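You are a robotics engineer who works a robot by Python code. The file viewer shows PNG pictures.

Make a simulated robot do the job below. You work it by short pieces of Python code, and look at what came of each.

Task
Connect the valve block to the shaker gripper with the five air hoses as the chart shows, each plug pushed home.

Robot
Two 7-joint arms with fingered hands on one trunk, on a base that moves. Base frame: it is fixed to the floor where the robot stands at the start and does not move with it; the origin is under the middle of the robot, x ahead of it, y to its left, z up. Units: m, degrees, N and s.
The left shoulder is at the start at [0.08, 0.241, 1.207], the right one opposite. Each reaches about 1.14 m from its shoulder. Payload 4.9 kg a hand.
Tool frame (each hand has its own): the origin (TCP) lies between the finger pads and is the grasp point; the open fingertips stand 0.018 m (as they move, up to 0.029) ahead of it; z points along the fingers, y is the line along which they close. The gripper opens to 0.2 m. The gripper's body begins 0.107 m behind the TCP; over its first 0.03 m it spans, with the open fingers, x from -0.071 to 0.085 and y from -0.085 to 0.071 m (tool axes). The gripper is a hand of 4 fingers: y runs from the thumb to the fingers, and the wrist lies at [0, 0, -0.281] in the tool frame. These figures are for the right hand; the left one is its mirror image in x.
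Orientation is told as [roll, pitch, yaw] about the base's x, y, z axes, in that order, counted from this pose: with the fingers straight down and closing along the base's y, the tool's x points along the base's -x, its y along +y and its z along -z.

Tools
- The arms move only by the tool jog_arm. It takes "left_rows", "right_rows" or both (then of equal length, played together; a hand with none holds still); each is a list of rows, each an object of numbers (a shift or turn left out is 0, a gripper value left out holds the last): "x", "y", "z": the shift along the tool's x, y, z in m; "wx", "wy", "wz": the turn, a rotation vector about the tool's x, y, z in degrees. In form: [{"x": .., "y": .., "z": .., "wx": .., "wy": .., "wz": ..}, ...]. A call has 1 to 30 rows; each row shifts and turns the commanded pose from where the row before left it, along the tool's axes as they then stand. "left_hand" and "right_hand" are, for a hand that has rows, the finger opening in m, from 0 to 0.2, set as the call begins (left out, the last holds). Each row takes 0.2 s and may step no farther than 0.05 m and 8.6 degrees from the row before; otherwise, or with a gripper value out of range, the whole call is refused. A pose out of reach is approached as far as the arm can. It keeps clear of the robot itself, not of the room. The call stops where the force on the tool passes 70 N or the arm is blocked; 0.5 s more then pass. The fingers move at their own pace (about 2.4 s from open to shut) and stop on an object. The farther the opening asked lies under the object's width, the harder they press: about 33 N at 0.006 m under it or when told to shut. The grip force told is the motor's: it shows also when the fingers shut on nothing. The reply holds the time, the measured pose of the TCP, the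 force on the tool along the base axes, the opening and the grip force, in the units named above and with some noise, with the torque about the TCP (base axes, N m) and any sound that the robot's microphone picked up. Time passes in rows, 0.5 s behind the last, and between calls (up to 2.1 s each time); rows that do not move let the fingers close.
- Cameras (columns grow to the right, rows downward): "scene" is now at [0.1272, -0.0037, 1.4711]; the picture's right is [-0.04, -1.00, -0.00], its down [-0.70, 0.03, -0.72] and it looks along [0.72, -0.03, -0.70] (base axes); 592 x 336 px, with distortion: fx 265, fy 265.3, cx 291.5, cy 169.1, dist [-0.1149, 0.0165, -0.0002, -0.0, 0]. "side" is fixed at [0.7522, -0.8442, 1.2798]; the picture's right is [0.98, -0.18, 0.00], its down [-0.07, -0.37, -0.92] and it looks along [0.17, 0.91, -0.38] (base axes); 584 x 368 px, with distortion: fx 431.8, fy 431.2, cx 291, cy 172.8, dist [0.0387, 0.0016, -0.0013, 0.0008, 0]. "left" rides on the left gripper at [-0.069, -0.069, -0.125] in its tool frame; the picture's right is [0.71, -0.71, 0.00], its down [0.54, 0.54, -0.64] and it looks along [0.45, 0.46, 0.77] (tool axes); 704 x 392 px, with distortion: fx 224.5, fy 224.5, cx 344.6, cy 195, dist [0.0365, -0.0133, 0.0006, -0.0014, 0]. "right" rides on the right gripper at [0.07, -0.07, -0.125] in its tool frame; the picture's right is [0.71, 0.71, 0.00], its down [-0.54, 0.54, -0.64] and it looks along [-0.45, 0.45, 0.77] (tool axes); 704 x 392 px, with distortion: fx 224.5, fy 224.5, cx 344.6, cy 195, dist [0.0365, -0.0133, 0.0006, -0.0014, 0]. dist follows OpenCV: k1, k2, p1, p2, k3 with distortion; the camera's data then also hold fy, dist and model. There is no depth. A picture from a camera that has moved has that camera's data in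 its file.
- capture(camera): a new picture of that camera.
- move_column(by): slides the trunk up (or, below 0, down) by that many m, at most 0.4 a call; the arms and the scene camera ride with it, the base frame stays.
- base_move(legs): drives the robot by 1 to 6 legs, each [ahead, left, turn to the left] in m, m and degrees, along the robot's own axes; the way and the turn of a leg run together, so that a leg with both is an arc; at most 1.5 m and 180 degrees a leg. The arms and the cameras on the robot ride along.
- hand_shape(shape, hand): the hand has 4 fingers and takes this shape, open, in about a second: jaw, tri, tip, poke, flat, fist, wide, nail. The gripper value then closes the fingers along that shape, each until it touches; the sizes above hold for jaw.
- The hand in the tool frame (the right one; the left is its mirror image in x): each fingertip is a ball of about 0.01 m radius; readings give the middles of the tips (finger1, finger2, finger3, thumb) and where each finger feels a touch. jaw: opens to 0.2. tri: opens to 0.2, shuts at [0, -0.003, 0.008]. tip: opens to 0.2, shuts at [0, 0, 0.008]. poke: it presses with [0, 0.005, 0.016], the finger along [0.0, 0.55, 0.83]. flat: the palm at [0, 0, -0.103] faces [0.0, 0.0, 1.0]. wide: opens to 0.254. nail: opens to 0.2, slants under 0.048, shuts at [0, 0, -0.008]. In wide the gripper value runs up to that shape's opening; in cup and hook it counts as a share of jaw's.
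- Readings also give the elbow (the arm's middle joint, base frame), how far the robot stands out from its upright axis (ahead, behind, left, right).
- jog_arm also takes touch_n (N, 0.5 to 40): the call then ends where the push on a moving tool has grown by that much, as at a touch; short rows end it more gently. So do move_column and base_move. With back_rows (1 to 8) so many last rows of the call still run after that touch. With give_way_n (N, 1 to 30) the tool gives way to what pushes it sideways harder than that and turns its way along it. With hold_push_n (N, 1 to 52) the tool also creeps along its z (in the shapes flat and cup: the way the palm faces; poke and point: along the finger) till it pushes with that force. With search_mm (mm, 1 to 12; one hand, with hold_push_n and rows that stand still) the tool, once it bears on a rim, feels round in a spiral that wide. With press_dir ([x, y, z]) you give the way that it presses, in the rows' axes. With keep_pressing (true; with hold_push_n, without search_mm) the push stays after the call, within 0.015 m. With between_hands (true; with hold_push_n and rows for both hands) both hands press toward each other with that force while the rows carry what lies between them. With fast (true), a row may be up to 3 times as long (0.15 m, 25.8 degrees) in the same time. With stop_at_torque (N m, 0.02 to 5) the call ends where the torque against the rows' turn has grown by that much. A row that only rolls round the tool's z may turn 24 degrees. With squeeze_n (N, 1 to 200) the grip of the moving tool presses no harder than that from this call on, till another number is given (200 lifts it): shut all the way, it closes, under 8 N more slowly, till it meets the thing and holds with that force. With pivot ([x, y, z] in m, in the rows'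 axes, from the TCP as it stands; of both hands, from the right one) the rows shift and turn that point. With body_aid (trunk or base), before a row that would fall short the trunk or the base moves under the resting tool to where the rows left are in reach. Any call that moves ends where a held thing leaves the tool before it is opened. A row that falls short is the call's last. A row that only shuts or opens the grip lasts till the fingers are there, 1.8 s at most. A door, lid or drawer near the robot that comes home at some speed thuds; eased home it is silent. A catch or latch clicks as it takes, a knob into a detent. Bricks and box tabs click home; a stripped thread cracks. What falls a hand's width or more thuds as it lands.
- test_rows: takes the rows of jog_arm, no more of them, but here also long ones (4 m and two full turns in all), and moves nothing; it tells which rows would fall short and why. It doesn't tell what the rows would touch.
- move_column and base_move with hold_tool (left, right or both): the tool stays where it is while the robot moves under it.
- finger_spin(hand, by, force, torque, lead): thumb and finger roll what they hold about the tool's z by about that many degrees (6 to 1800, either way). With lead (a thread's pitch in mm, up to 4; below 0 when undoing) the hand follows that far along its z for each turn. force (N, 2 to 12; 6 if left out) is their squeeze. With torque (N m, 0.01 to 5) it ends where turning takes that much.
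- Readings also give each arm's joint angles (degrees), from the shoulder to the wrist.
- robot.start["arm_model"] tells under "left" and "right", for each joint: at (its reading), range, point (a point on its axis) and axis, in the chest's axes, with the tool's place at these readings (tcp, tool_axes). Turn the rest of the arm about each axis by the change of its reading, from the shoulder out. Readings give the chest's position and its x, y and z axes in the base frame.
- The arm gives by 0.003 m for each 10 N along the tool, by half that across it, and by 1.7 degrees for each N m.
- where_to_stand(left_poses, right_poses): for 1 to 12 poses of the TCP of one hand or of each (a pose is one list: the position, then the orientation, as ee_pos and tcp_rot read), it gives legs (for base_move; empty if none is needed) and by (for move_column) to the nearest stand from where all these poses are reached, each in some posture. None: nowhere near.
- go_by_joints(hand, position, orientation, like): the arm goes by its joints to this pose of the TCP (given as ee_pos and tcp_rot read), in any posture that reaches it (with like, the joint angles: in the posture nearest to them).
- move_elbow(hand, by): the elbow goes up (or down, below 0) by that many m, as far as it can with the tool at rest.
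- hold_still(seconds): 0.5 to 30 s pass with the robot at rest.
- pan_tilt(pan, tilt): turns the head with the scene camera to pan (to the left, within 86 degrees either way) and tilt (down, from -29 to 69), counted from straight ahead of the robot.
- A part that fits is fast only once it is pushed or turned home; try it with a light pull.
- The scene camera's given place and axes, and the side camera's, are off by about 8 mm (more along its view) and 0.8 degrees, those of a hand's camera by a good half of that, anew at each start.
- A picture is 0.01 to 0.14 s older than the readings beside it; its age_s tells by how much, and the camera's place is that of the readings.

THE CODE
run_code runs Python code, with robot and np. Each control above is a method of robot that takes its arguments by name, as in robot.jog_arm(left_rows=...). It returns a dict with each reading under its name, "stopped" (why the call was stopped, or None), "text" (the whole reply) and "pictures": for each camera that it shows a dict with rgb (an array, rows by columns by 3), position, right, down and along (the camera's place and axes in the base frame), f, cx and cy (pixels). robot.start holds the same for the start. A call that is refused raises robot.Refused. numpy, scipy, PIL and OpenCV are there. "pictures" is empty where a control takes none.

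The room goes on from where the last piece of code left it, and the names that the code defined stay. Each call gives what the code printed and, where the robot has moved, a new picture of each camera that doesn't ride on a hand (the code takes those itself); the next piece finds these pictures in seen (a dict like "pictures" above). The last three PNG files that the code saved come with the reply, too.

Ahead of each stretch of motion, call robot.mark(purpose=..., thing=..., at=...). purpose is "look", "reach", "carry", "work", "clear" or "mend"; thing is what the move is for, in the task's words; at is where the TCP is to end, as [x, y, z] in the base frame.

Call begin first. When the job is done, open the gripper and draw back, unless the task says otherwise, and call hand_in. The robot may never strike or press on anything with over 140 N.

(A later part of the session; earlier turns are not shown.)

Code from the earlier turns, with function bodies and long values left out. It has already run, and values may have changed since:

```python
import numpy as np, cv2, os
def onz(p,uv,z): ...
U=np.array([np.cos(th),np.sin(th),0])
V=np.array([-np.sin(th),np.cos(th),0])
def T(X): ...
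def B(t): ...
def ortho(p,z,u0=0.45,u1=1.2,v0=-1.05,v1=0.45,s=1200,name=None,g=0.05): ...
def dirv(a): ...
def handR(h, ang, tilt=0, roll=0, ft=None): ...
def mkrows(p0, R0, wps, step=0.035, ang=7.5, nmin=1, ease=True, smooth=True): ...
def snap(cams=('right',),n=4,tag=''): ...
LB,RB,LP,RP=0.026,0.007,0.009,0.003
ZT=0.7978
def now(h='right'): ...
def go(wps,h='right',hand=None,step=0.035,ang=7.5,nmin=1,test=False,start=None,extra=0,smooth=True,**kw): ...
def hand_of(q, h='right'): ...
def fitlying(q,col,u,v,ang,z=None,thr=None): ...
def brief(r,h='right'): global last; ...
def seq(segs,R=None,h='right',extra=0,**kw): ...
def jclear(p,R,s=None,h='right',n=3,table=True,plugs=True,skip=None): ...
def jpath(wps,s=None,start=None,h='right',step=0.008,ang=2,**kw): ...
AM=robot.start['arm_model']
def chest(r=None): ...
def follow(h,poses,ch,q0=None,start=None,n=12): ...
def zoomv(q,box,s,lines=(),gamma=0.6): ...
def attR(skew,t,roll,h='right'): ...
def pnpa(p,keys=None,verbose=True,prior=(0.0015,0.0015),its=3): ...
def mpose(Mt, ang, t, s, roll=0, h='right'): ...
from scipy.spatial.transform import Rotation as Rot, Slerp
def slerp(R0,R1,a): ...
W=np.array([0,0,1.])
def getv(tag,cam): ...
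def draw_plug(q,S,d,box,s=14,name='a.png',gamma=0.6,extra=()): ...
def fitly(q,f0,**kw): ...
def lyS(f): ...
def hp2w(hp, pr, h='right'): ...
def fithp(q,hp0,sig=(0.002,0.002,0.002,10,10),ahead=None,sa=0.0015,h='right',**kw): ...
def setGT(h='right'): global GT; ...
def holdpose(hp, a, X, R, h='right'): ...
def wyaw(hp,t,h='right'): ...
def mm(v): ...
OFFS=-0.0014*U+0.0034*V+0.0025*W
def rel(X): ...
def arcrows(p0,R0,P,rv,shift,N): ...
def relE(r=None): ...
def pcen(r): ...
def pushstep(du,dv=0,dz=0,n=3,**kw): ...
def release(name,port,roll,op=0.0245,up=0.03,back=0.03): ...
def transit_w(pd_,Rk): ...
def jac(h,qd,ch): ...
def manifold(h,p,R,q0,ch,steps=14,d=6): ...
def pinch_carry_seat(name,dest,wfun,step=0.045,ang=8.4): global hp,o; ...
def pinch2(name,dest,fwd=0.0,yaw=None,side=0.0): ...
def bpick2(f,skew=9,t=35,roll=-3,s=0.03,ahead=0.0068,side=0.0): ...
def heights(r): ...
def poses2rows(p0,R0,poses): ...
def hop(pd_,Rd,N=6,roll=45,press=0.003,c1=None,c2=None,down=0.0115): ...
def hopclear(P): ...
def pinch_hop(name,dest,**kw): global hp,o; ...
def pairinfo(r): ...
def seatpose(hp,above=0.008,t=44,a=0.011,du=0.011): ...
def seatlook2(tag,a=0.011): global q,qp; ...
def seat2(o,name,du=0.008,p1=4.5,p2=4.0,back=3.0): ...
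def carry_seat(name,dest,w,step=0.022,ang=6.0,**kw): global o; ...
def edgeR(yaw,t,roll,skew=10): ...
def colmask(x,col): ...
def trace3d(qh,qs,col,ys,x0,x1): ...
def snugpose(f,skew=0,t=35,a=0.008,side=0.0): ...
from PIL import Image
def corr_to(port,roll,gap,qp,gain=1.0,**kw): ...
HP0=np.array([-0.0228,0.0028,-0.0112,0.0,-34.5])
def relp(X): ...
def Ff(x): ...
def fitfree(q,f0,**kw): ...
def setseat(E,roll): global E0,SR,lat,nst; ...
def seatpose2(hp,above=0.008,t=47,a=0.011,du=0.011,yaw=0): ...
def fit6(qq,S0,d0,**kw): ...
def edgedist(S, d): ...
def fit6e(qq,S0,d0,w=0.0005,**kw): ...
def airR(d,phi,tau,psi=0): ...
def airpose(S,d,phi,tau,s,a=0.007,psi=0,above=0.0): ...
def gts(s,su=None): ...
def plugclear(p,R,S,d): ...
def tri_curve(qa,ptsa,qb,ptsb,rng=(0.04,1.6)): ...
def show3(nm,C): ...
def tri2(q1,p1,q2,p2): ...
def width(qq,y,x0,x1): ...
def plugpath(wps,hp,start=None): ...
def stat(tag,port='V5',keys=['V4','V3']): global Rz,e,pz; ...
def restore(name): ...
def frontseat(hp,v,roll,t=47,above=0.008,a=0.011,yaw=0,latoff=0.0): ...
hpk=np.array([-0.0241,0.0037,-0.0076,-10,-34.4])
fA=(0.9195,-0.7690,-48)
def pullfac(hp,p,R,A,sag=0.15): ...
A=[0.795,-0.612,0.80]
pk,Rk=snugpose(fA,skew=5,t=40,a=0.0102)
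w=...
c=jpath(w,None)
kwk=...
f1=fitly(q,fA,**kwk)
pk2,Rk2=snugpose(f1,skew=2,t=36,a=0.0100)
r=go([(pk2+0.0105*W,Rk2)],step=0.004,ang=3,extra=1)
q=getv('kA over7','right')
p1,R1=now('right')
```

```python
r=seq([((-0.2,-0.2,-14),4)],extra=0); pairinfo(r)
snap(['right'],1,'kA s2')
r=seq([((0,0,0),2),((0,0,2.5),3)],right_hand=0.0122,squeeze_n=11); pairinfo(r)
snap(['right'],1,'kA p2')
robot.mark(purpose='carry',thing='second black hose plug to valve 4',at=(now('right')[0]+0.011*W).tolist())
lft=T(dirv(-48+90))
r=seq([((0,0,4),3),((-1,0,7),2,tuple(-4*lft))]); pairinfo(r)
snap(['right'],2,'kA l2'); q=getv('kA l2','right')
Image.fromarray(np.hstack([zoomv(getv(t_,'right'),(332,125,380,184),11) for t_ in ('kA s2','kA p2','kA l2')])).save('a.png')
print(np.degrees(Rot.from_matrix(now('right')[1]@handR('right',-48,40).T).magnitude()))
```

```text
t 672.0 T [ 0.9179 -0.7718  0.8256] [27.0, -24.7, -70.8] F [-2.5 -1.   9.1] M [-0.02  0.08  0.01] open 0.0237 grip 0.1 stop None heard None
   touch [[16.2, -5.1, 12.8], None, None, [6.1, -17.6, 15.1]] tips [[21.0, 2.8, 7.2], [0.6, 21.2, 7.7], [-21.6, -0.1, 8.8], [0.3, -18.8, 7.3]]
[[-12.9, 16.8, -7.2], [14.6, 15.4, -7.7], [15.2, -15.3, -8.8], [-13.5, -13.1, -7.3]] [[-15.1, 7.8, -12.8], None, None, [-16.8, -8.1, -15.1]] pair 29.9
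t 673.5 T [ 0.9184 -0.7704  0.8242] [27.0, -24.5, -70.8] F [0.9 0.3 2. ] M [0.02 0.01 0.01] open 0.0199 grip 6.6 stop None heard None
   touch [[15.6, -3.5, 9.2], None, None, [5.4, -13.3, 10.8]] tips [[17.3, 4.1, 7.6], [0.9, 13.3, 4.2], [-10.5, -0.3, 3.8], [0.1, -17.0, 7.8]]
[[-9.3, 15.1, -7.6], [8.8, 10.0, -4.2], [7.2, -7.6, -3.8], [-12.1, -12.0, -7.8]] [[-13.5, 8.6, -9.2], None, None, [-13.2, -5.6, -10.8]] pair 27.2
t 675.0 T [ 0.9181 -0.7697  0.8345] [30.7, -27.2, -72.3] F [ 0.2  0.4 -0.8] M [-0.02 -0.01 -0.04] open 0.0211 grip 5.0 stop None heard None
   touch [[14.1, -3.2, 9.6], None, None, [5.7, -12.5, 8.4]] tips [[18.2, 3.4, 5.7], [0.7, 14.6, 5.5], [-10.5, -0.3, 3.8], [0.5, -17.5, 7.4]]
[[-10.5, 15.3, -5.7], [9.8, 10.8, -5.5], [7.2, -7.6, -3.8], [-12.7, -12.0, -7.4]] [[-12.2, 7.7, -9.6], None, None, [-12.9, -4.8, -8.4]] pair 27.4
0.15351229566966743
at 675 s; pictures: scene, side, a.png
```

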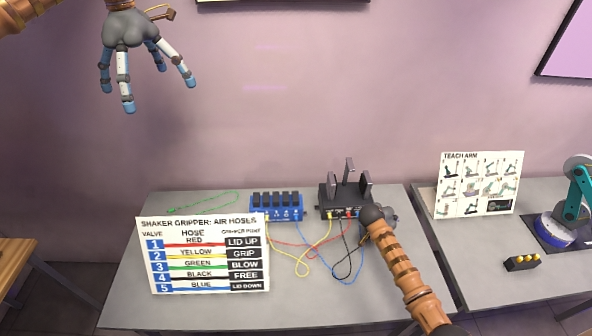

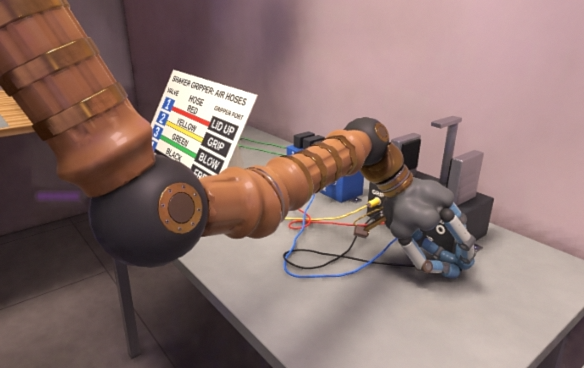

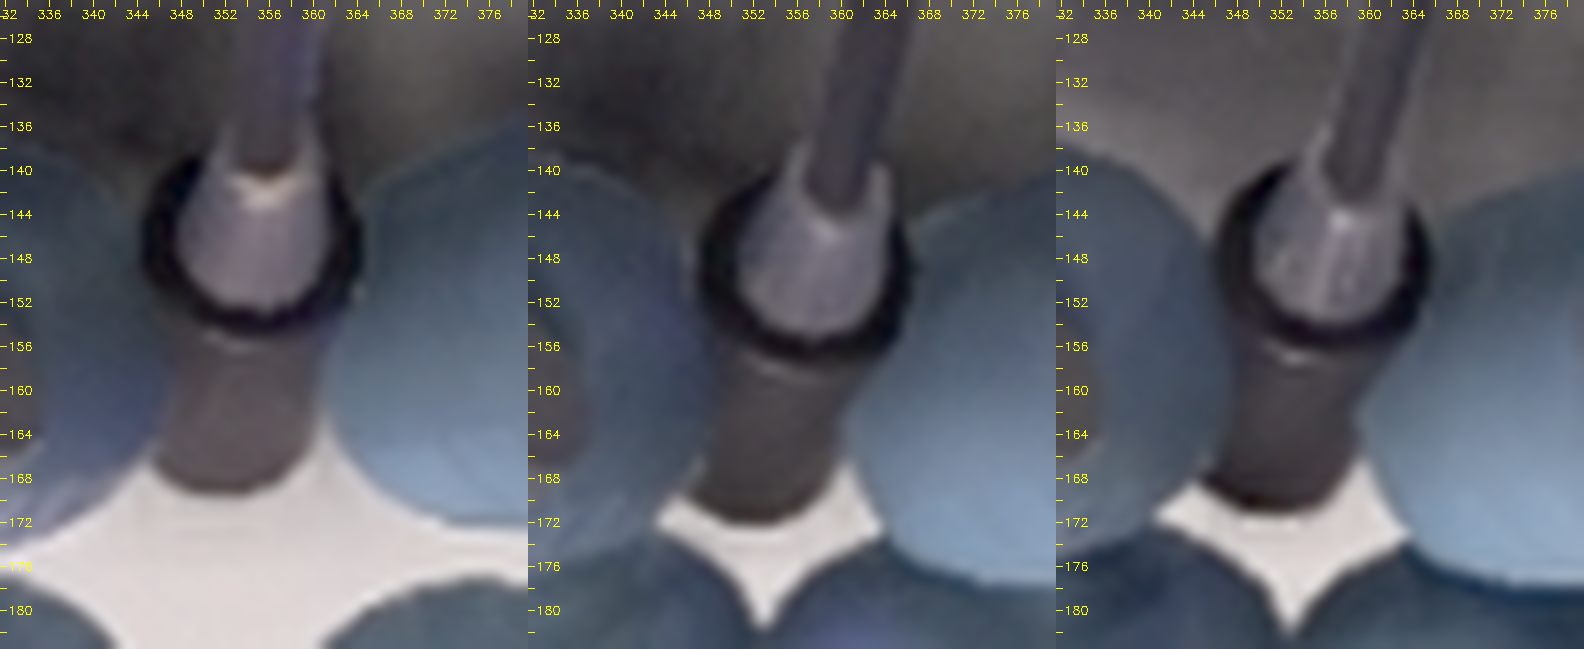

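```python
setGT()
hp=fithp(q,HP0,sig=(0.002,0.002,0.002,15,10),ahead=0.0100,sa=0.001,rear=[(345.7,148),(347.5,142.5),(352,139),(366,149),(364.7,143.5),(356,157.3),(349.5,154.7),(362,155.5)],front=[(344.5,168.3),(347.5,170.5),(351,171.4),(355,170.7),(358.3,167.5)],tailroot=[(349.5,147.5),(351.6,152.3),(356.3,154),(360.8,152.5),(363,148)],tailend=(358.6,139.6))
ps,Rs_=frontseat(hp,-0.720,35,t=47,latoff=0.001)
w=[(B([0.915,-0.766,0.858]),handR('right',-50,50,3)),(B([0.920,-0.756,0.893]),handR('right',-60,56,16)),(B([0.931,-0.741,0.920]),handR('right',-73,54,27)),(ps,Rs_)]
for p_,R_ in w: print(pullfac(hp,p_,R_,A))
c=jpath(w,None); c2=plugpath(w,hp); print(c,c2)
if c[0][0]>4:
    robot.mark(purpose='carry',thing='second black hose plug to valve 4, by way of the gripper base front edge',at=ps.tolist())
    r=go(w,step=0.009,ang=4); pairinfo(r)
    snap(['right'],3,'kA seat pre2'); q=getv('kA seat pre2','right')
    draw_plug(q,*hp2w(hp,hand_of(q)),(325,115,385,190),s=10)
    Image.fromarray(cv2.resize(q['rgb'],None,fx=2,fy=2,interpolation=cv2.INTER_CUBIC)).save('b.png')
```

```text
hp [-24.    2.4  -7.9  -7.3 -34.5] sd [0.5 0.1 0.8 0.7 0.5] | pinch ahead of shoulder 9.5, axis below tip line 8.2 | world yaw -54.2 pitch 5.3 rms 0.16
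(-0.06, -0.0, 0.179)
(-0.06, -0.36, 0.189)
(-0.06, -0.7, 0.206)
(0.04, -0.88, 0.207)
[(6.8, 'base', 'UL1', 0.03), (14.7, 'plugG4', 'LL0', 0.21), (15.0, 'table', 'LR2', 0.03), (21.3, 'jawR', 'LL1', 1.0), (23.2, 'padR', 'LL1', 1.0)] [(0.006065283115843155, 'base', 1.0), (0.007586667889253089, 'base', 0.97)]
t 677.8 stop stopped in row 13 (right hand): the held thing left the tool; the commanded pose is now the measured one | T [ 0.9258 -0.7485  0.9143] rpy [56.7, -15.0, -105.0] F [-0.7 -1.  -0.7] M [ 0.    0.   -0.01] open 0.0164 grip 7.7 q [46.4, 18.5, -65.4, 86.7, -39.1, -77.4, 59.1] elb [ 0.39 -0.69  1.08] {"right joints allow a turn about the tool's z of": [120.0, -300.0], 'heard': 'thud', 'stopped in row 13 (right hand)': 'the held thing left the tool; the commanded pose is now the measured one'}
 settled [ 0.9248 -0.7482  0.9138] err [-16.2 -31.6  -4.2] [-6.08 10.75 12.4 ]
[[-9.3, 9.1, -6.2], [8.6, 8.6, -6.2], [7.8, -7.5, -5.4], [-10.9, -10.0, -6.7]] [] pair 19.2
at 678 s; pictures: scene, side, a.png, b.png
```

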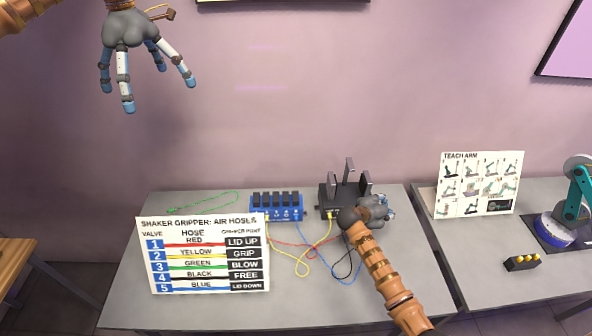

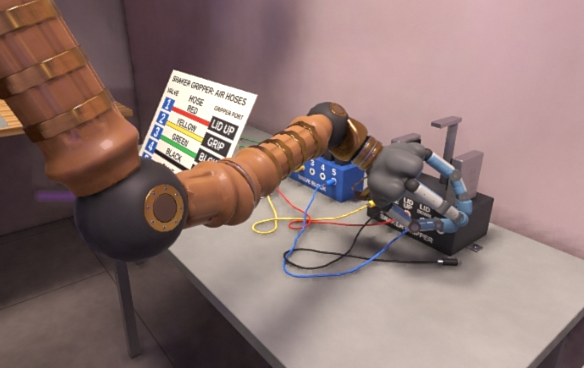

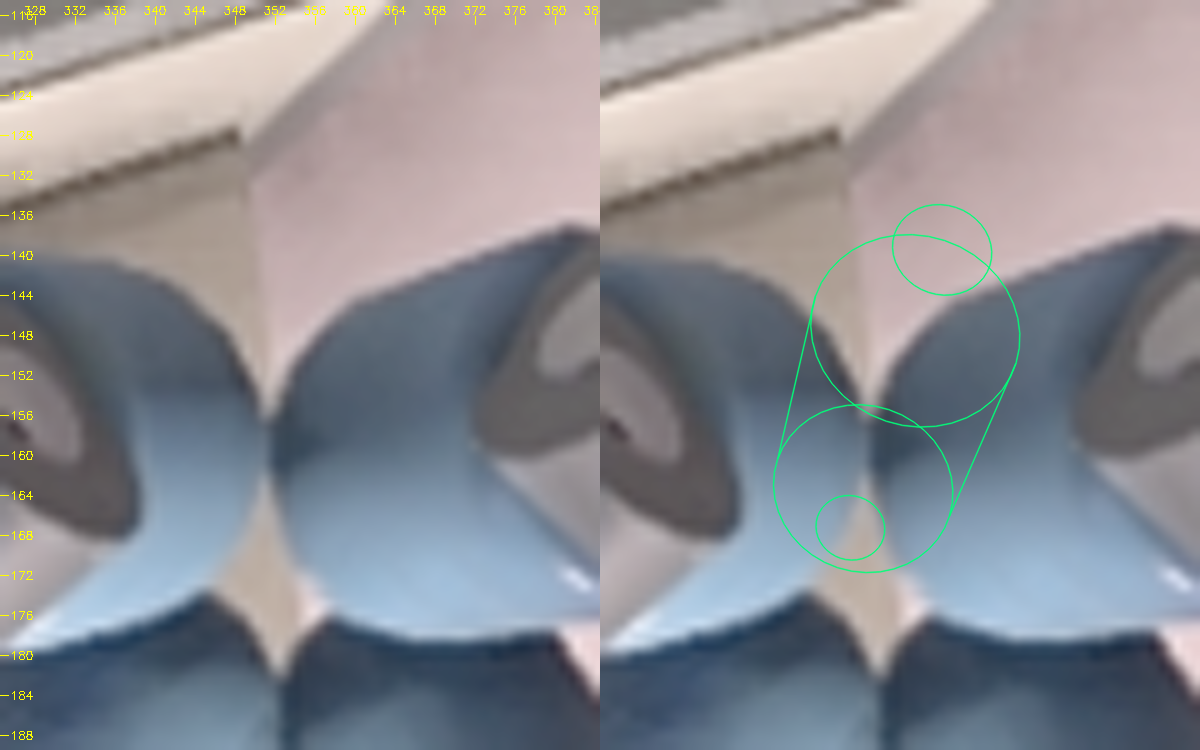

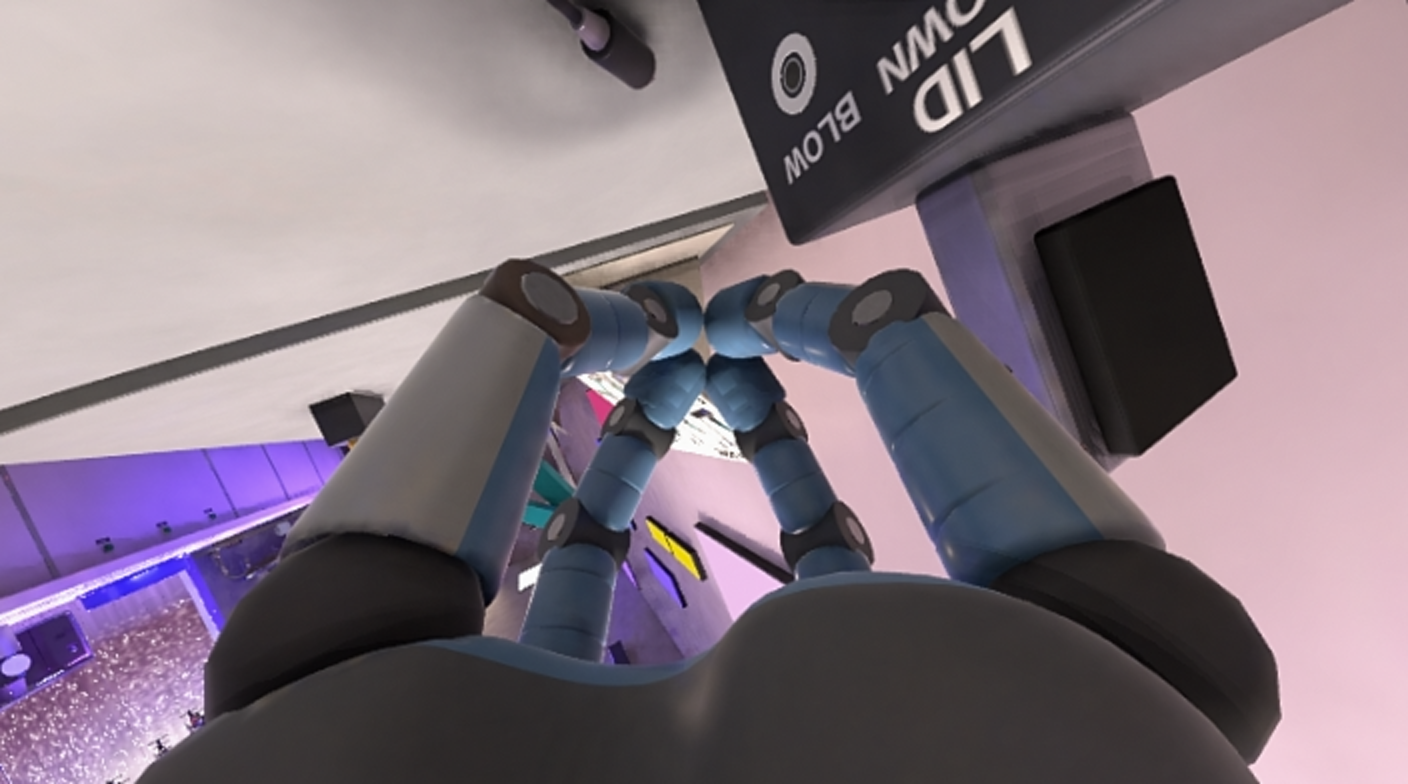

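```python
snap(['right','side','scene'],4,'kA fell2'); qd=getv('kA fell2','side'); q=getv('kA fell2','right')
print(T(onz(q,(308,26),ZT+RB)),T(onz(qd,(450,262),ZT+RB)))
fA=fitlying(q,'k',*T(onz(q,(309,27),ZT+RB))[:2],-45); print(fA)
draw_plug(q,*lyS(fA),(275,0,340,55),s=10)
ortho(getv('kA fell2','scene'),ZT+0.0,0.48,1.02,-0.98,-0.36,1700,'b.png',g=0.04)
def edgeseat(hp,E,head,roll,t=47,above=0.008,a=0.011,yaw=0,latoff=0.0,off=None):
    a_=np.radians(roll); lf=dirv(head+90); n_=-lf*np.sin(a_)+W*np.cos(a_); l_=lf*np.cos(a_)+W*np.sin(a_)
    R=Rot.from_rotvec(W*np.radians(head)).as_matrix()@attR(yaw-wyaw(hp,t)[0],t,roll)
    return holdpose(hp,a,B(E)+(OFFS if off is None else off)+(RB+above)*n_+latoff*l_,R)
def sad(fx,sk=3,t=38):
    p_,R_=bpick2(fx,skew=sk,t=t,roll=0,s=0.016,ahead=0.0115); return p_+0.007*W,R_
sw=[sad((0.85,-0.815,-62)),sad((0.735,-0.835,-82)),sad((0.65,-0.815,-100)),sad((0.605,-0.785,-112))]
pk,Rk=snugpose((0.605,-0.785,-118),t=35,a=0.010)
st=edgeseat(hpk,[0.535,-0.735,ZT],-90,32)
p1,R1=now('right'); allw=[sad(fA,14,43)]+sw+[(pk,Rk),st]
rows=mkrows(p1,R1,allw,0.05,8.5,ease=False,smooth=False); print(len(rows))
print(robot.test_rows(right_rows=mkrows(p1,R1,allw,0.12,25,ease=False,smooth=False))['text'])
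for o_ in follow('right',allw,chest(last)): print(o_)
print(AM['right']['range'])
```

```text
[ 0.9386 -0.7467  0.8048] [ 0.9365 -0.7535  0.8048]
(np.float64(0.9352936321216657), np.float64(-0.7386273964060628), np.float64(-35.165053421376236))
25
every row is in reach
right fingertips at the last pose, as now bent (base frame): [[0.812, -0.392, 0.825], [0.813, -0.406, 0.837], [0.801, -0.413, 0.828], [0.798, -0.402, 0.814]]
(np.float64(0.0), 40, [67, 22, -81, 85, -6, -55, -2], [(191, 'table', 'fore'), (199, 'jawR', 'fore')], array([ 0.35, -0.74,  1.08]))
(np.float64(0.0), 37, [63, 18, -70, 87, -19, -78, 24], [(199, 'jawR', 'fore'), (203, 'padR', 'fore')], array([ 0.35, -0.71,  1.07]))
(np.float64(0.2), 31, [76, 2, -69, 96, -34, -84, 27], [(199, 'table', 'fore'), (257, 'jawR', 'fore')], array([ 0.29, -0.62,  1.05]))
(np.float64(0.1), 26, [79, -10, -63, 101, -46, -89, 34], [(201, 'table', 'fore'), (288, 'base', 'fore')], array([ 0.27, -0.53,  1.05]))
(np.float64(0.0), 21, [80, -15, -63, 102, -51, -94, 42], [(204, 'table', 'fore'), (297, 'base', 'fore')], array([ 0.27, -0.5 ,  1.06]))
(np.float64(0.1), 14, [87, -11, -70, 100, -45, -101, 50], [(203, 'table', 'fore'), (283, 'base', 'fore')], array([ 0.28, -0.53,  1.05]))
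(np.float64(0.1), 19, [47, -47, -20, 114, -78, -30, 69], [(184, 'table', 'fore'), (353, 'chart', 'fore')], array([ 0.05, -0.37,  1.16]))
[[-107.0, 107.0], [-66.0, 124.0], [-147.0, 147.0], [2.0, 147.0], [-164.0, 164.0], [-115.0, 115.0], [-172.0, 172.0]]
at 678 s; pictures: scene, side, a.png, b.png
```

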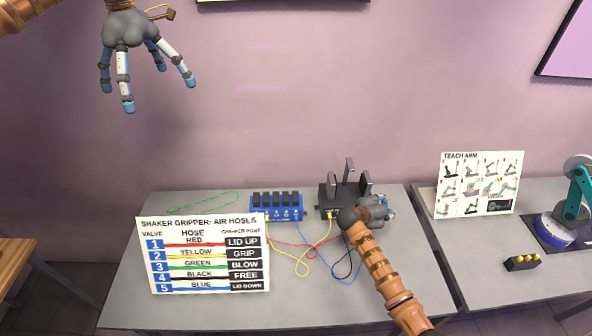

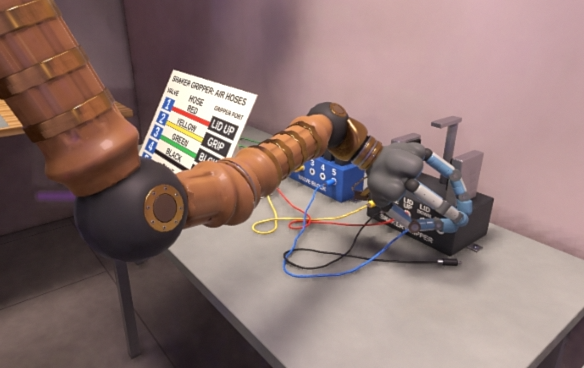

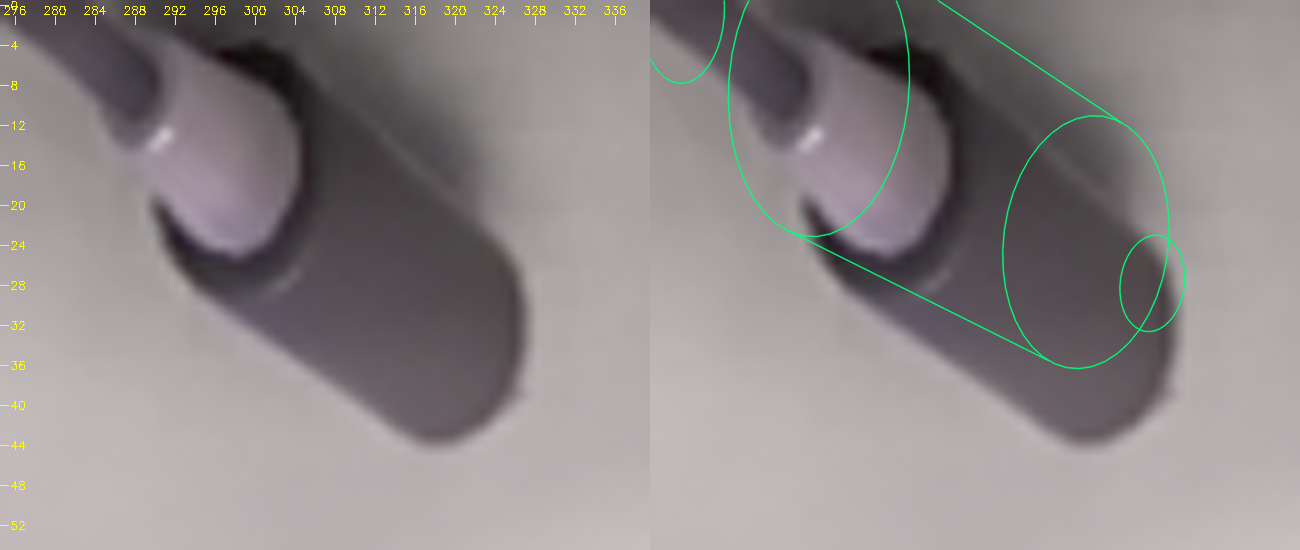

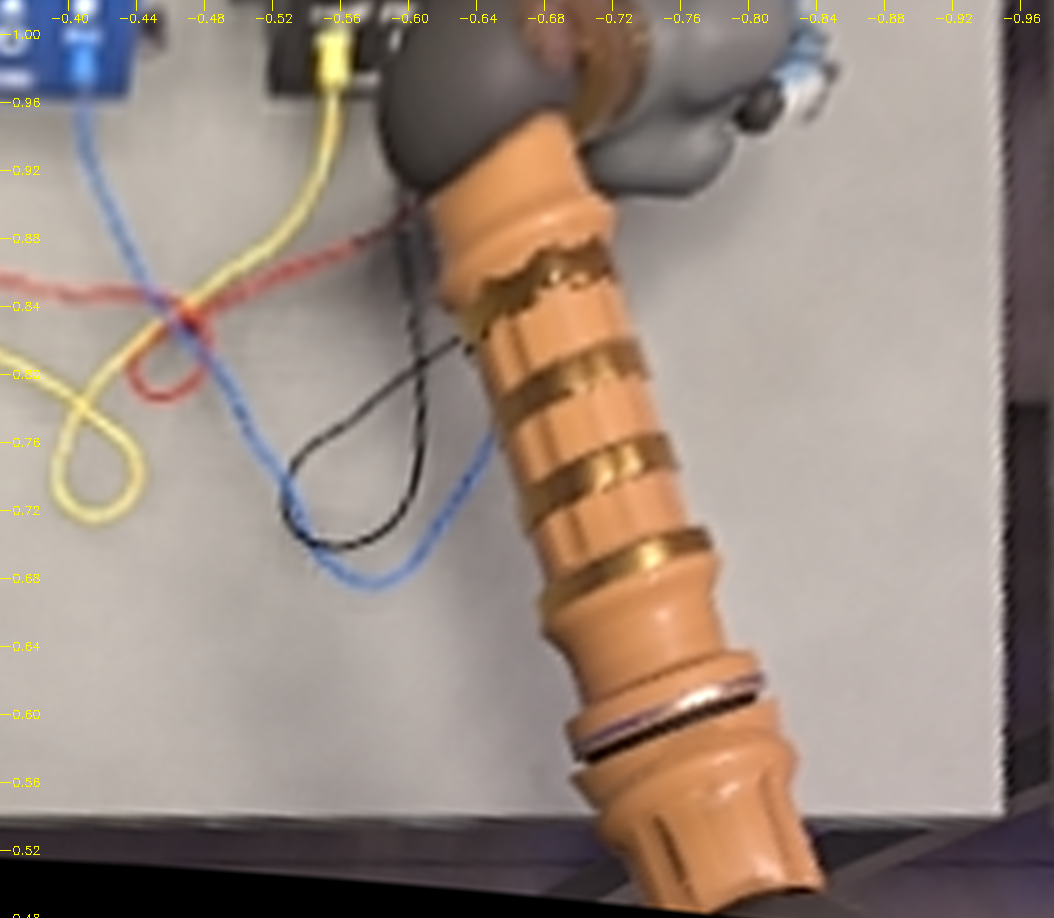

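```python
kwk=dict(rear=[(289.8,20),(293,27),(299,30),(304,25.5),(305.8,15),(303.5,6),(298,3.8)],sides=[(300,32),(307,36.8),(314,41.8),(311,12.5),(317,17.5),(322,22)],front=[(319,44),(324.5,41),(327.2,34),(326.5,27)],tailend=(288.5,8))
fA=fitly(q,(0.938,-0.746,-42),**kwk); qa=pnpa(q)[0]; fAp=fitly(qa,fA,**kwk)
draw_plug(q,*lyS(fA),(275,0,340,55),s=10)
GT=gts(12.7)
for ah in (0.010,0.006):
  for sk in (10,20,30,40):
    print(ah,sk,[(t,jclear(*(lambda x:(x[0]+0.007*W,x[1]))(bpick2(fA,skew=sk,t=t,roll=0,s=0.016,ahead=ah)),None,n=1)[0]) for t in (40,47,54,58)])
```

```text
fit [  0.9396  -0.7465 -42.0198] res [-0.73 -0.72 -0.6  -0.63 -0.49 -0.53 -0.33 -0.67  0.17 -0.63 -1.81 -0.69 -0.16  0.03  0.37  0.11  0.02 -1.28  0.33]
arcs {'G5': 48} shift [ 4.  -0.9 -2.3] [0.01 0.02 0.01] rms mm 0.06 radii 9.14 5.11
fit [  0.9373  -0.7483 -41.8361] res [-0.8  -0.83 -0.74 -0.67 -0.5  -0.53 -0.43 -0.77  0.17 -0.58 -1.8  -0.78 -0.28 -0.3   0.05 -0.13 -0.11 -1.49  0.09]
0.01 10 [(40, (-15.0, 'base', 'UL1')), (47, (-9.1, 'base', 'UL1')), (54, (-5.3, 'base', 'UL1')), (58, (-6.8, 'table', 'cam'))]
0.01 20 [(40, (-10.3, 'base', 'UL1')), (47, (-6.3, 'base', 'UL1')), (54, (-2.2, 'base', 'UL1')), (58, (-6.8, 'table', 'cam'))]
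0.01 30 [(40, (-7.1, 'base', 'UL1')), (47, (-2.9, 'base', 'UL2')), (54, (-0.8, 'base', 'UL2')), (58, (-6.8, 'table', 'cam'))]
0.01 40 [(40, (-3.2, 'base', 'UL1')), (47, (-1.1, 'base', 'UL2')), (54, (1.1, 'base', 'UL2')), (58, (-6.8, 'table', 'cam'))]
0.006 10 [(40, (-12.3, 'base', 'UL1')), (47, (-6.1, 'base', 'UL1')), (54, (-2.4, 'base', 'UL1')), (58, (-6.8, 'table', 'cam'))]
0.006 20 [(40, (-7.3, 'base', 'UL1')), (47, (-3.4, 'base', 'UL1')), (54, (0.8, 'base', 'UL1')), (58, (-6.8, 'table', 'cam'))]
0.006 30 [(40, (-4.1, 'base', 'UL1')), (47, (0.1, 'base', 'UL2')), (54, (2.2, 'base', 'UL2')), (58, (-6.8, 'table', 'cam'))]
0.006 40 [(40, (-0.2, 'base', 'UL1')), (47, (1.9, 'base', 'UL2')), (54, (4.1, 'base', 'UL2')), (58, (-6.8, 'table', 'cam'))]
at 678 s; pictures: a.png
```

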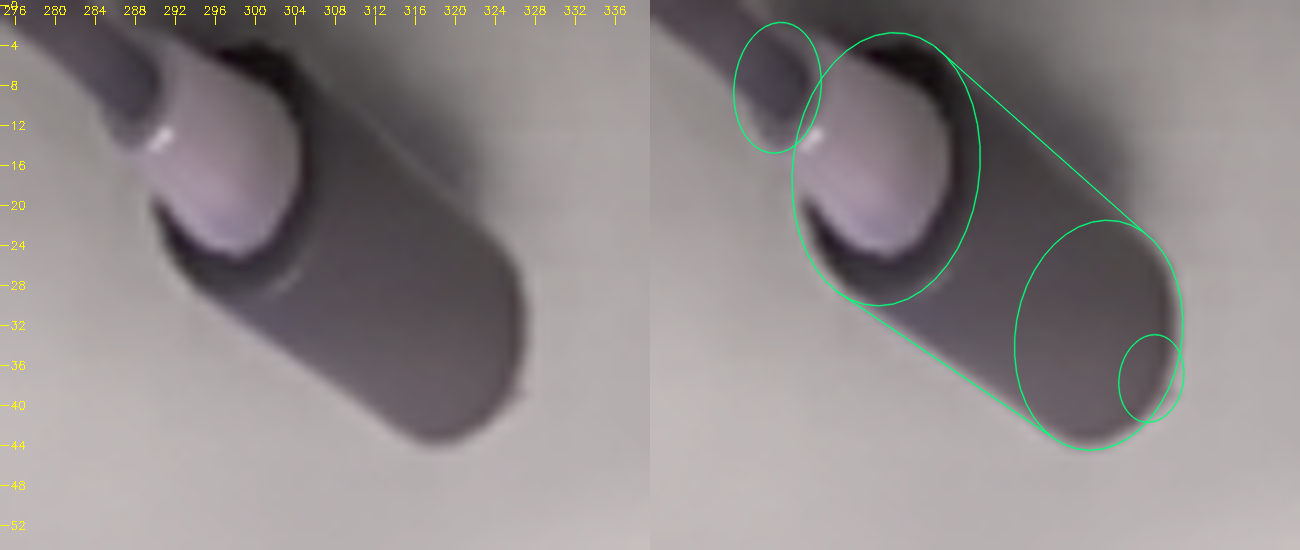

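```python
def fork(fx,sk=0,t=42,a=-0.009,dz=0.0015):
    S,d=lyS(fx); M=T(S+a*d); M[2]=0.8105+dz
    return mpose(M,fx[2]+sk,t,0.017)
GT=gts(12.8)
for sk,t in ((10,45),(18,45),(18,40),(25,47)): print(sk,t,jclear(*fork(fA,sk,t),None,n=3))
pf,Rf=fork(fA,18,45)
p1,R1=now('right')
w=[(B([0.915,-0.750,0.895]),slerp(R1,Rf,0.45)),(B([0.915,-0.738,0.862]),slerp(R1,Rf,0.9)),(pf+0.015*W,Rf)]
c=jpath(w,None); print(c); go(w,test=True)
if c[0][0]>3:
    robot.mark(purpose='mend',thing='second black hose plug, to slide it round to the table edge',at=pf.tolist())
    r=go(w,hand=0.017,step=0.02,ang=7,squeeze_n=14); pairinfo(r)
    snap(['right'],4,'kA fork0'); q=getv('kA fork0','right')
    draw_plug(q,*lyS(fA),(320,100,385,180),s=10)
    Image.fromarray(cv2.resize(q['rgb'],None,fx=2,fy=2,interpolation=cv2.INTER_CUBIC)).save('c.png')
```

```text
10 45 [(1.2, 'table', 'LL2'), (2.7, 'base', 'UL0'), (21.8, 'plugG4', 'LL1')]
18 45 [(1.2, 'table', 'LL2'), (4.7, 'base', 'UL1'), (24.1, 'plugG4', 'UL1')]
18 40 [(1.2, 'table', 'LL2'), (1.8, 'base', 'UL0'), (25.0, 'plugG4', 'LL1')]
25 47 [(1.2, 'table', 'LL2'), (8.1, 'base', 'UL1'), (21.5, 'plugG4', 'UL1')]
[(4.7, 'base', 'UL1', 1.0), (16.2, 'table', 'LL2', 1.0), (19.7, 'plugG4', 'LL1', 1.0), (42.4, 'jawR', 'UL1', 1.0), (42.9, 'plugG3', 'LL0', 1.0)]
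8 every row is in reach
right fingertips at the last pose, as now bent (base frame): [[1.162, -0.196, 0.831], [1.175, -0.195, 0.844], [1.175, -0.212, 0.844], [1.163, -0.216, 0.83]]
t 680.1 stop None | T [ 0.9279 -0.736   0.8432] rpy [34.9, -30.0, -50.4] F [-0.4 -0.6  0.6] M [-0.02  0.01 -0.02] open 0.0176 grip 0.0 q [70.0, 17.4, -79.7, 89.3, -11.4, -56.3, -2.4] elb [ 0.33 -0.72  1.07] {"right joints allow a turn about the tool's z of": [190.0, -260.0]}
 settled [ 0.9268 -0.7346  0.8442] err [ 0.5 -1.4  2.8] [-0.05  0.34 -0.18]
[[-12.9, 12.8, -7.8], [12.7, 13.0, -7.5], [12.9, -12.4, -8.3], [-12.9, -12.9, -8.1]] [] pair 25.7
at 680 s; pictures: scene, side, a.png, c.png
```

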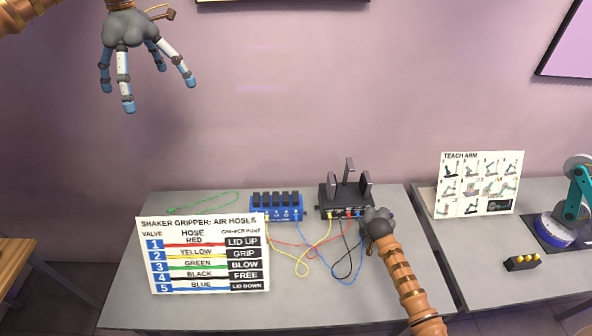

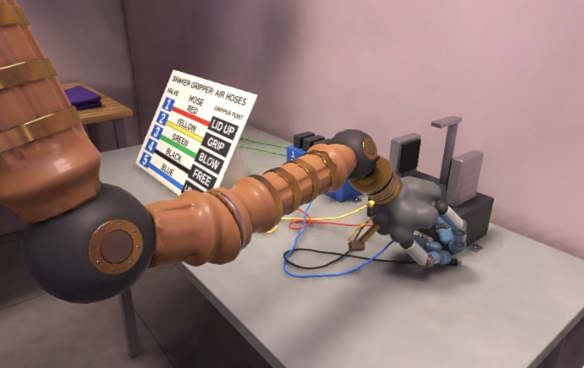

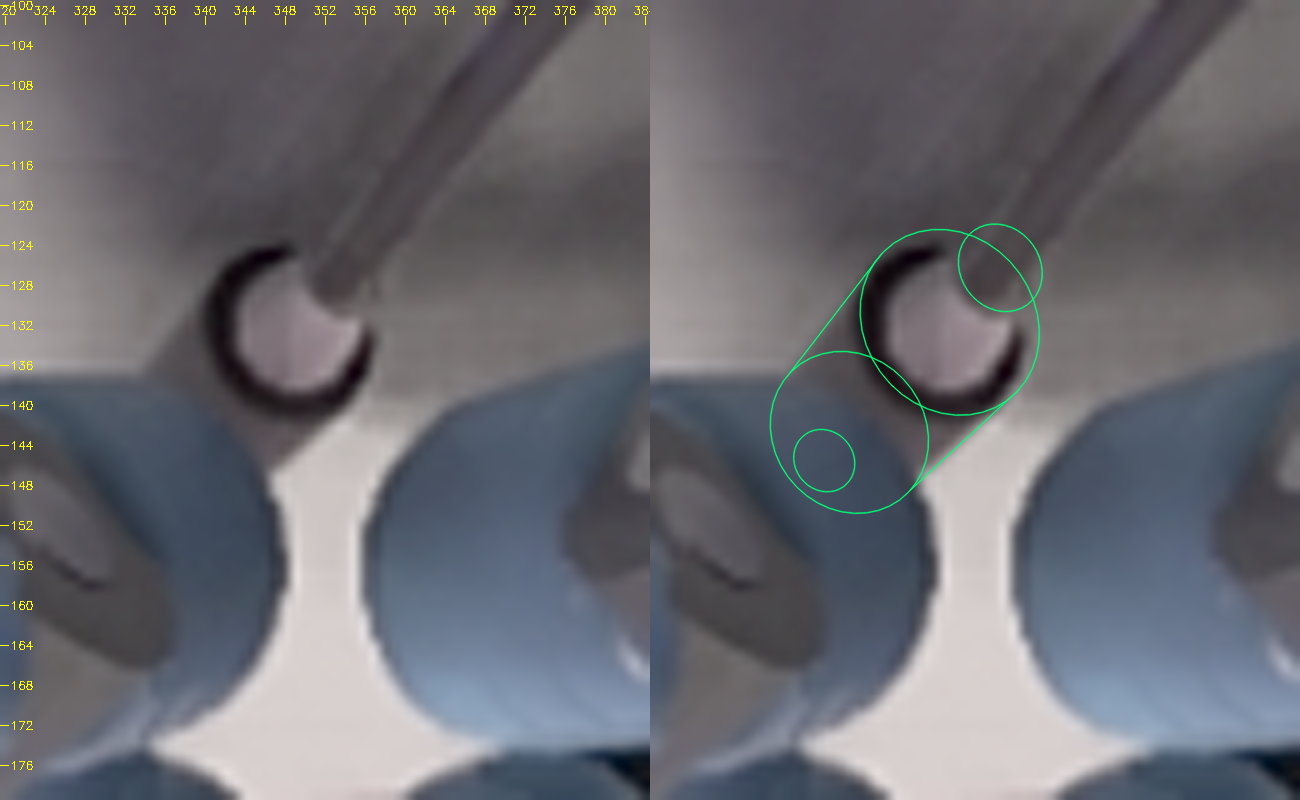

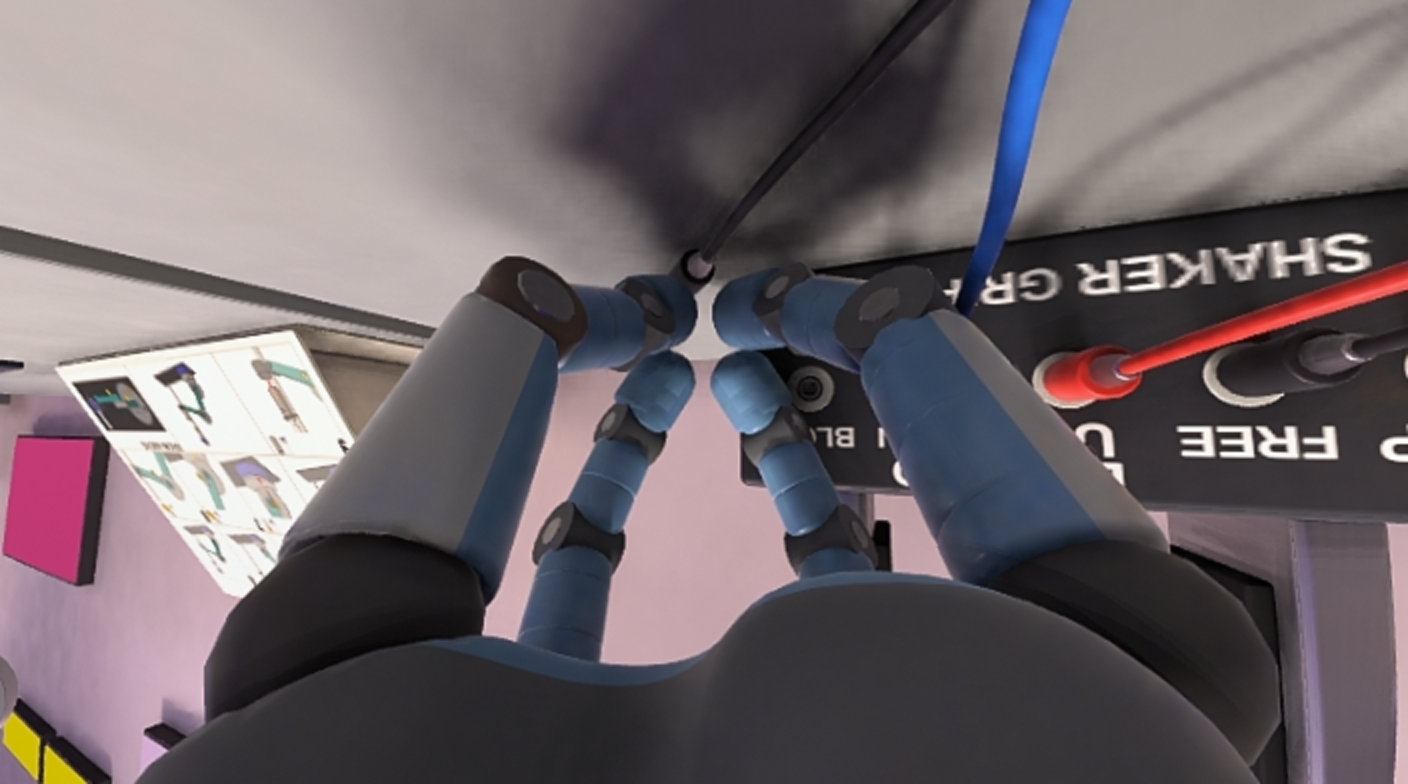

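```python
r=seq([((-1.5,0,-4),1),((0,0,-12.5),4)],touch_n=2.5); pairinfo(r)
snap(['right'],1,'kA fork1'); p1,R1=now('right'); print(T(p1))
def fk2(fx,sk=0,t=42):
    p_,R_=fork(fx,sk,t,a=-0.010); return p_,R_
w=[fk2((0.915,-0.775,-50),12,44),fk2((0.855,-0.815,-65),3,41)]
print(jpath(w,None))
robot.mark(purpose='mend',thing='second black hose plug, slid round to the table edge',at=fk2((0.605,-0.785,-115))[0].tolist())
if T(p1)[2]<0.8305:
    r=go(w,step=0.014,ang=5); pairinfo(r)
snap(['right','scene'],3,'kA fork2')
Image.fromarray(np.hstack([zoomv(getv(t_,'right'),(320,100,390,185),9) for t_ in ('kA fork1','kA fork2')])).save('a.png')
```

```text
t 681.5 T [ 0.9256 -0.736   0.8258] [34.9, -30.0, -50.4] F [ 0.4 -0.2  1.5] M [ 0.01  0.   -0.01] open 0.0176 grip 0.1 stop None heard None
   touch [None, None, None, [4.7, -17.5, 19.1]] tips [[18.2, 0.8, 8.2], [0.2, 18.2, 7.5], [-17.9, 0.3, 8.3], [-0.6, -17.0, 8.1]]
[[-12.3, 13.4, -8.2], [12.7, 13.0, -7.5], [12.9, -12.4, -8.3], [-11.6, -12.4, -8.1]] [None, None, None, [-15.7, -9.1, -19.1]] pair 25.9
[ 0.925  -0.7359  0.8257]
[(0.7, 'table', 'LR2', 0.05), (8.0, 'base', 'UL1', 0.05), (29.9, 'plugG4', 'UL1', 0.05), (46.0, 'jawR', 'UL1', 0.05), (51.1, 'plugG3', 'LL0', 0.05)]
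t 683.9 stop None | T [ 0.8486 -0.7973  0.827 ] rpy [31.8, -28.0, -86.5] F [-0.7 -0.3  1.8] M [ 0.01 -0.   -0.01] open 0.0176 grip 0.0 q [58.7, 14.7, -67.4, 86.5, -25.9, -79.0, 28.8] elb [ 0.35 -0.69  1.06] {'right_touch': [None, None, None, [0.0048, -0.0189, 0.0187]], "right joints allow a turn about the tool's z of": [150.0, -270.0]}
 settled [ 0.8475 -0.7987  0.827 ] err [ 0.1 -0.7  0.8] [-0.41 -0.05  0.13]
[[-12.3, 13.4, -8.2], [12.7, 13.0, -7.5], [12.9, -12.4, -8.3], [-13.7, -14.4, -7.9]] [None, None, None, [-16.8, -10.0, -18.7]] pair 27.9
at 684 s; pictures: scene, side, a.png
```

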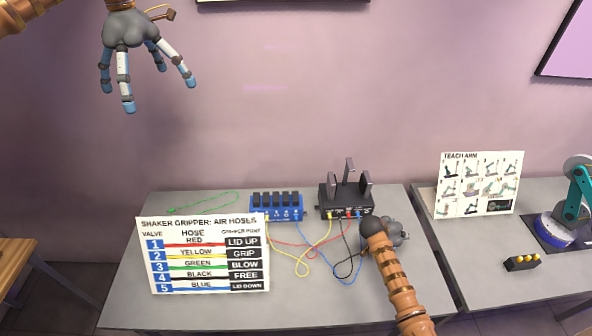

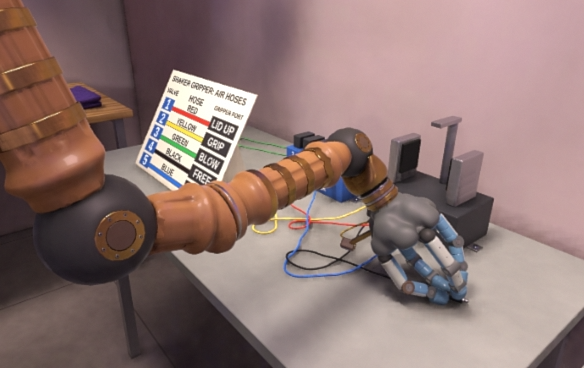

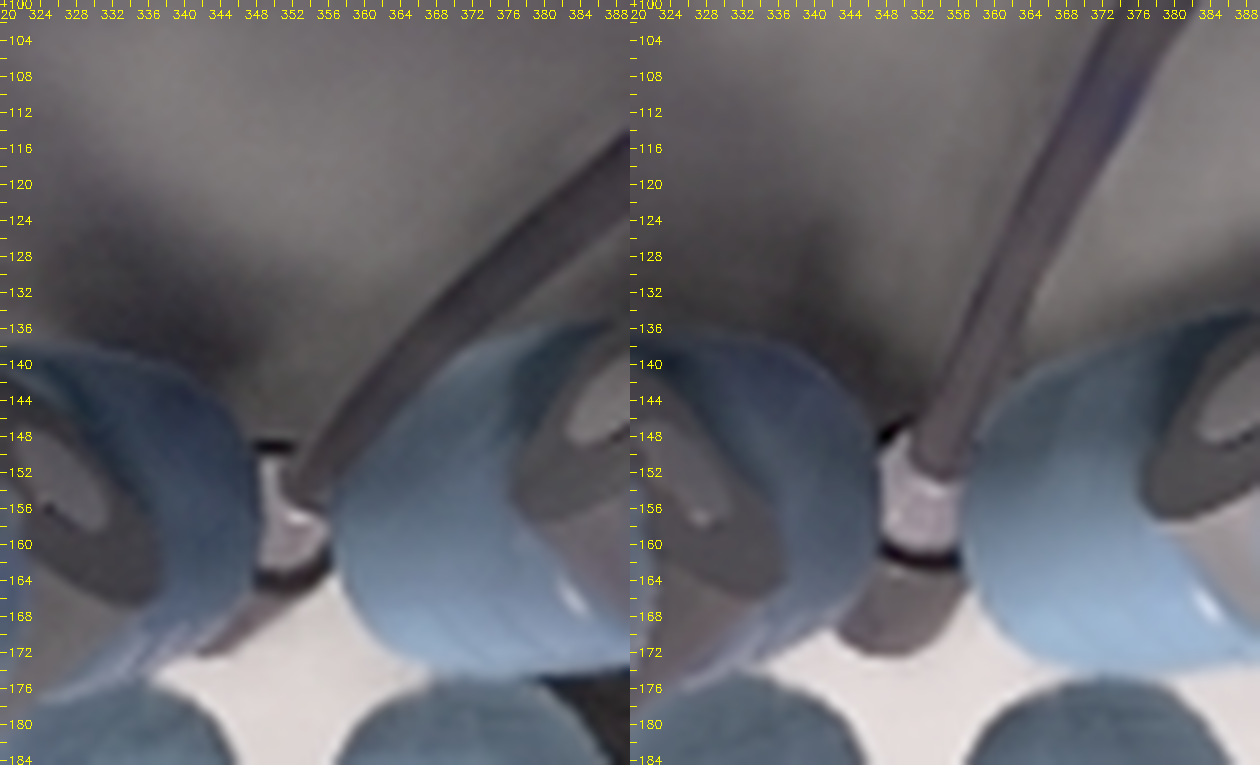

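```python
w=[(p_+0.0012*W,R_) for p_,R_ in (fk2((0.750,-0.838,-85),0,39),fk2((0.665,-0.825,-103),0,37),fk2((0.618,-0.797,-115),0,35))]
go(w,test=True)
r=go(w,step=0.018,ang=5); pairinfo(r)
snap(['right','scene','side'],3,'kA fork3'); q=getv('kA fork3','right')
Image.fromarray(zoomv(q,(320,100,390,185),9)).save('a.png')
Image.fromarray(cv2.resize(q['rgb'],None,fx=2,fy=2,interpolation=cv2.INTER_CUBIC)).save('c.png')
ortho(getv('kA fork3','scene'),ZT+0.003,0.48,1.02,-0.98,-0.36,1700,'b.png',g=0.04)
```

```text
9 every row is in reach
right fingertips at the last pose, as now bent (base frame): [[0.935, -0.382, 0.812], [0.936, -0.402, 0.826], [0.91, -0.404, 0.826], [0.908, -0.382, 0.811]]
t 687.2 stop None | T [ 0.6288 -0.7785  0.8269] rpy [26.5, -23.8, -137.3] F [-0.1  0.3  2.9] M [-0.02  0.   -0.01] open 0.0168 grip 0.0 q [63.4, -2.1, -56.9, 98.8, -36.4, -106.6, 56.1] elb [ 0.28 -0.59  1.05] {'right_touch': [[0.0143, -0.0054, 0.0136], None, None, [0.005, -0.0201, 0.0197]], "right joints allow a turn about the tool's z of": [130.0, -220.0]}
 settled [ 0.628  -0.7783  0.8283] err [2.8 3.2 1.5] [-0.17  0.01 -0.05]
[[-12.3, 13.4, -8.2], [12.7, 13.0, -7.5], [12.9, -12.4, -8.3], [-13.9, -13.4, -8.7]] [[-13.9, 6.3, -13.6], None, None, [-17.7, -10.7, -19.7]] pair 26.9
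at 687 s; pictures: scene, side, a.png, c.png, b.png
```

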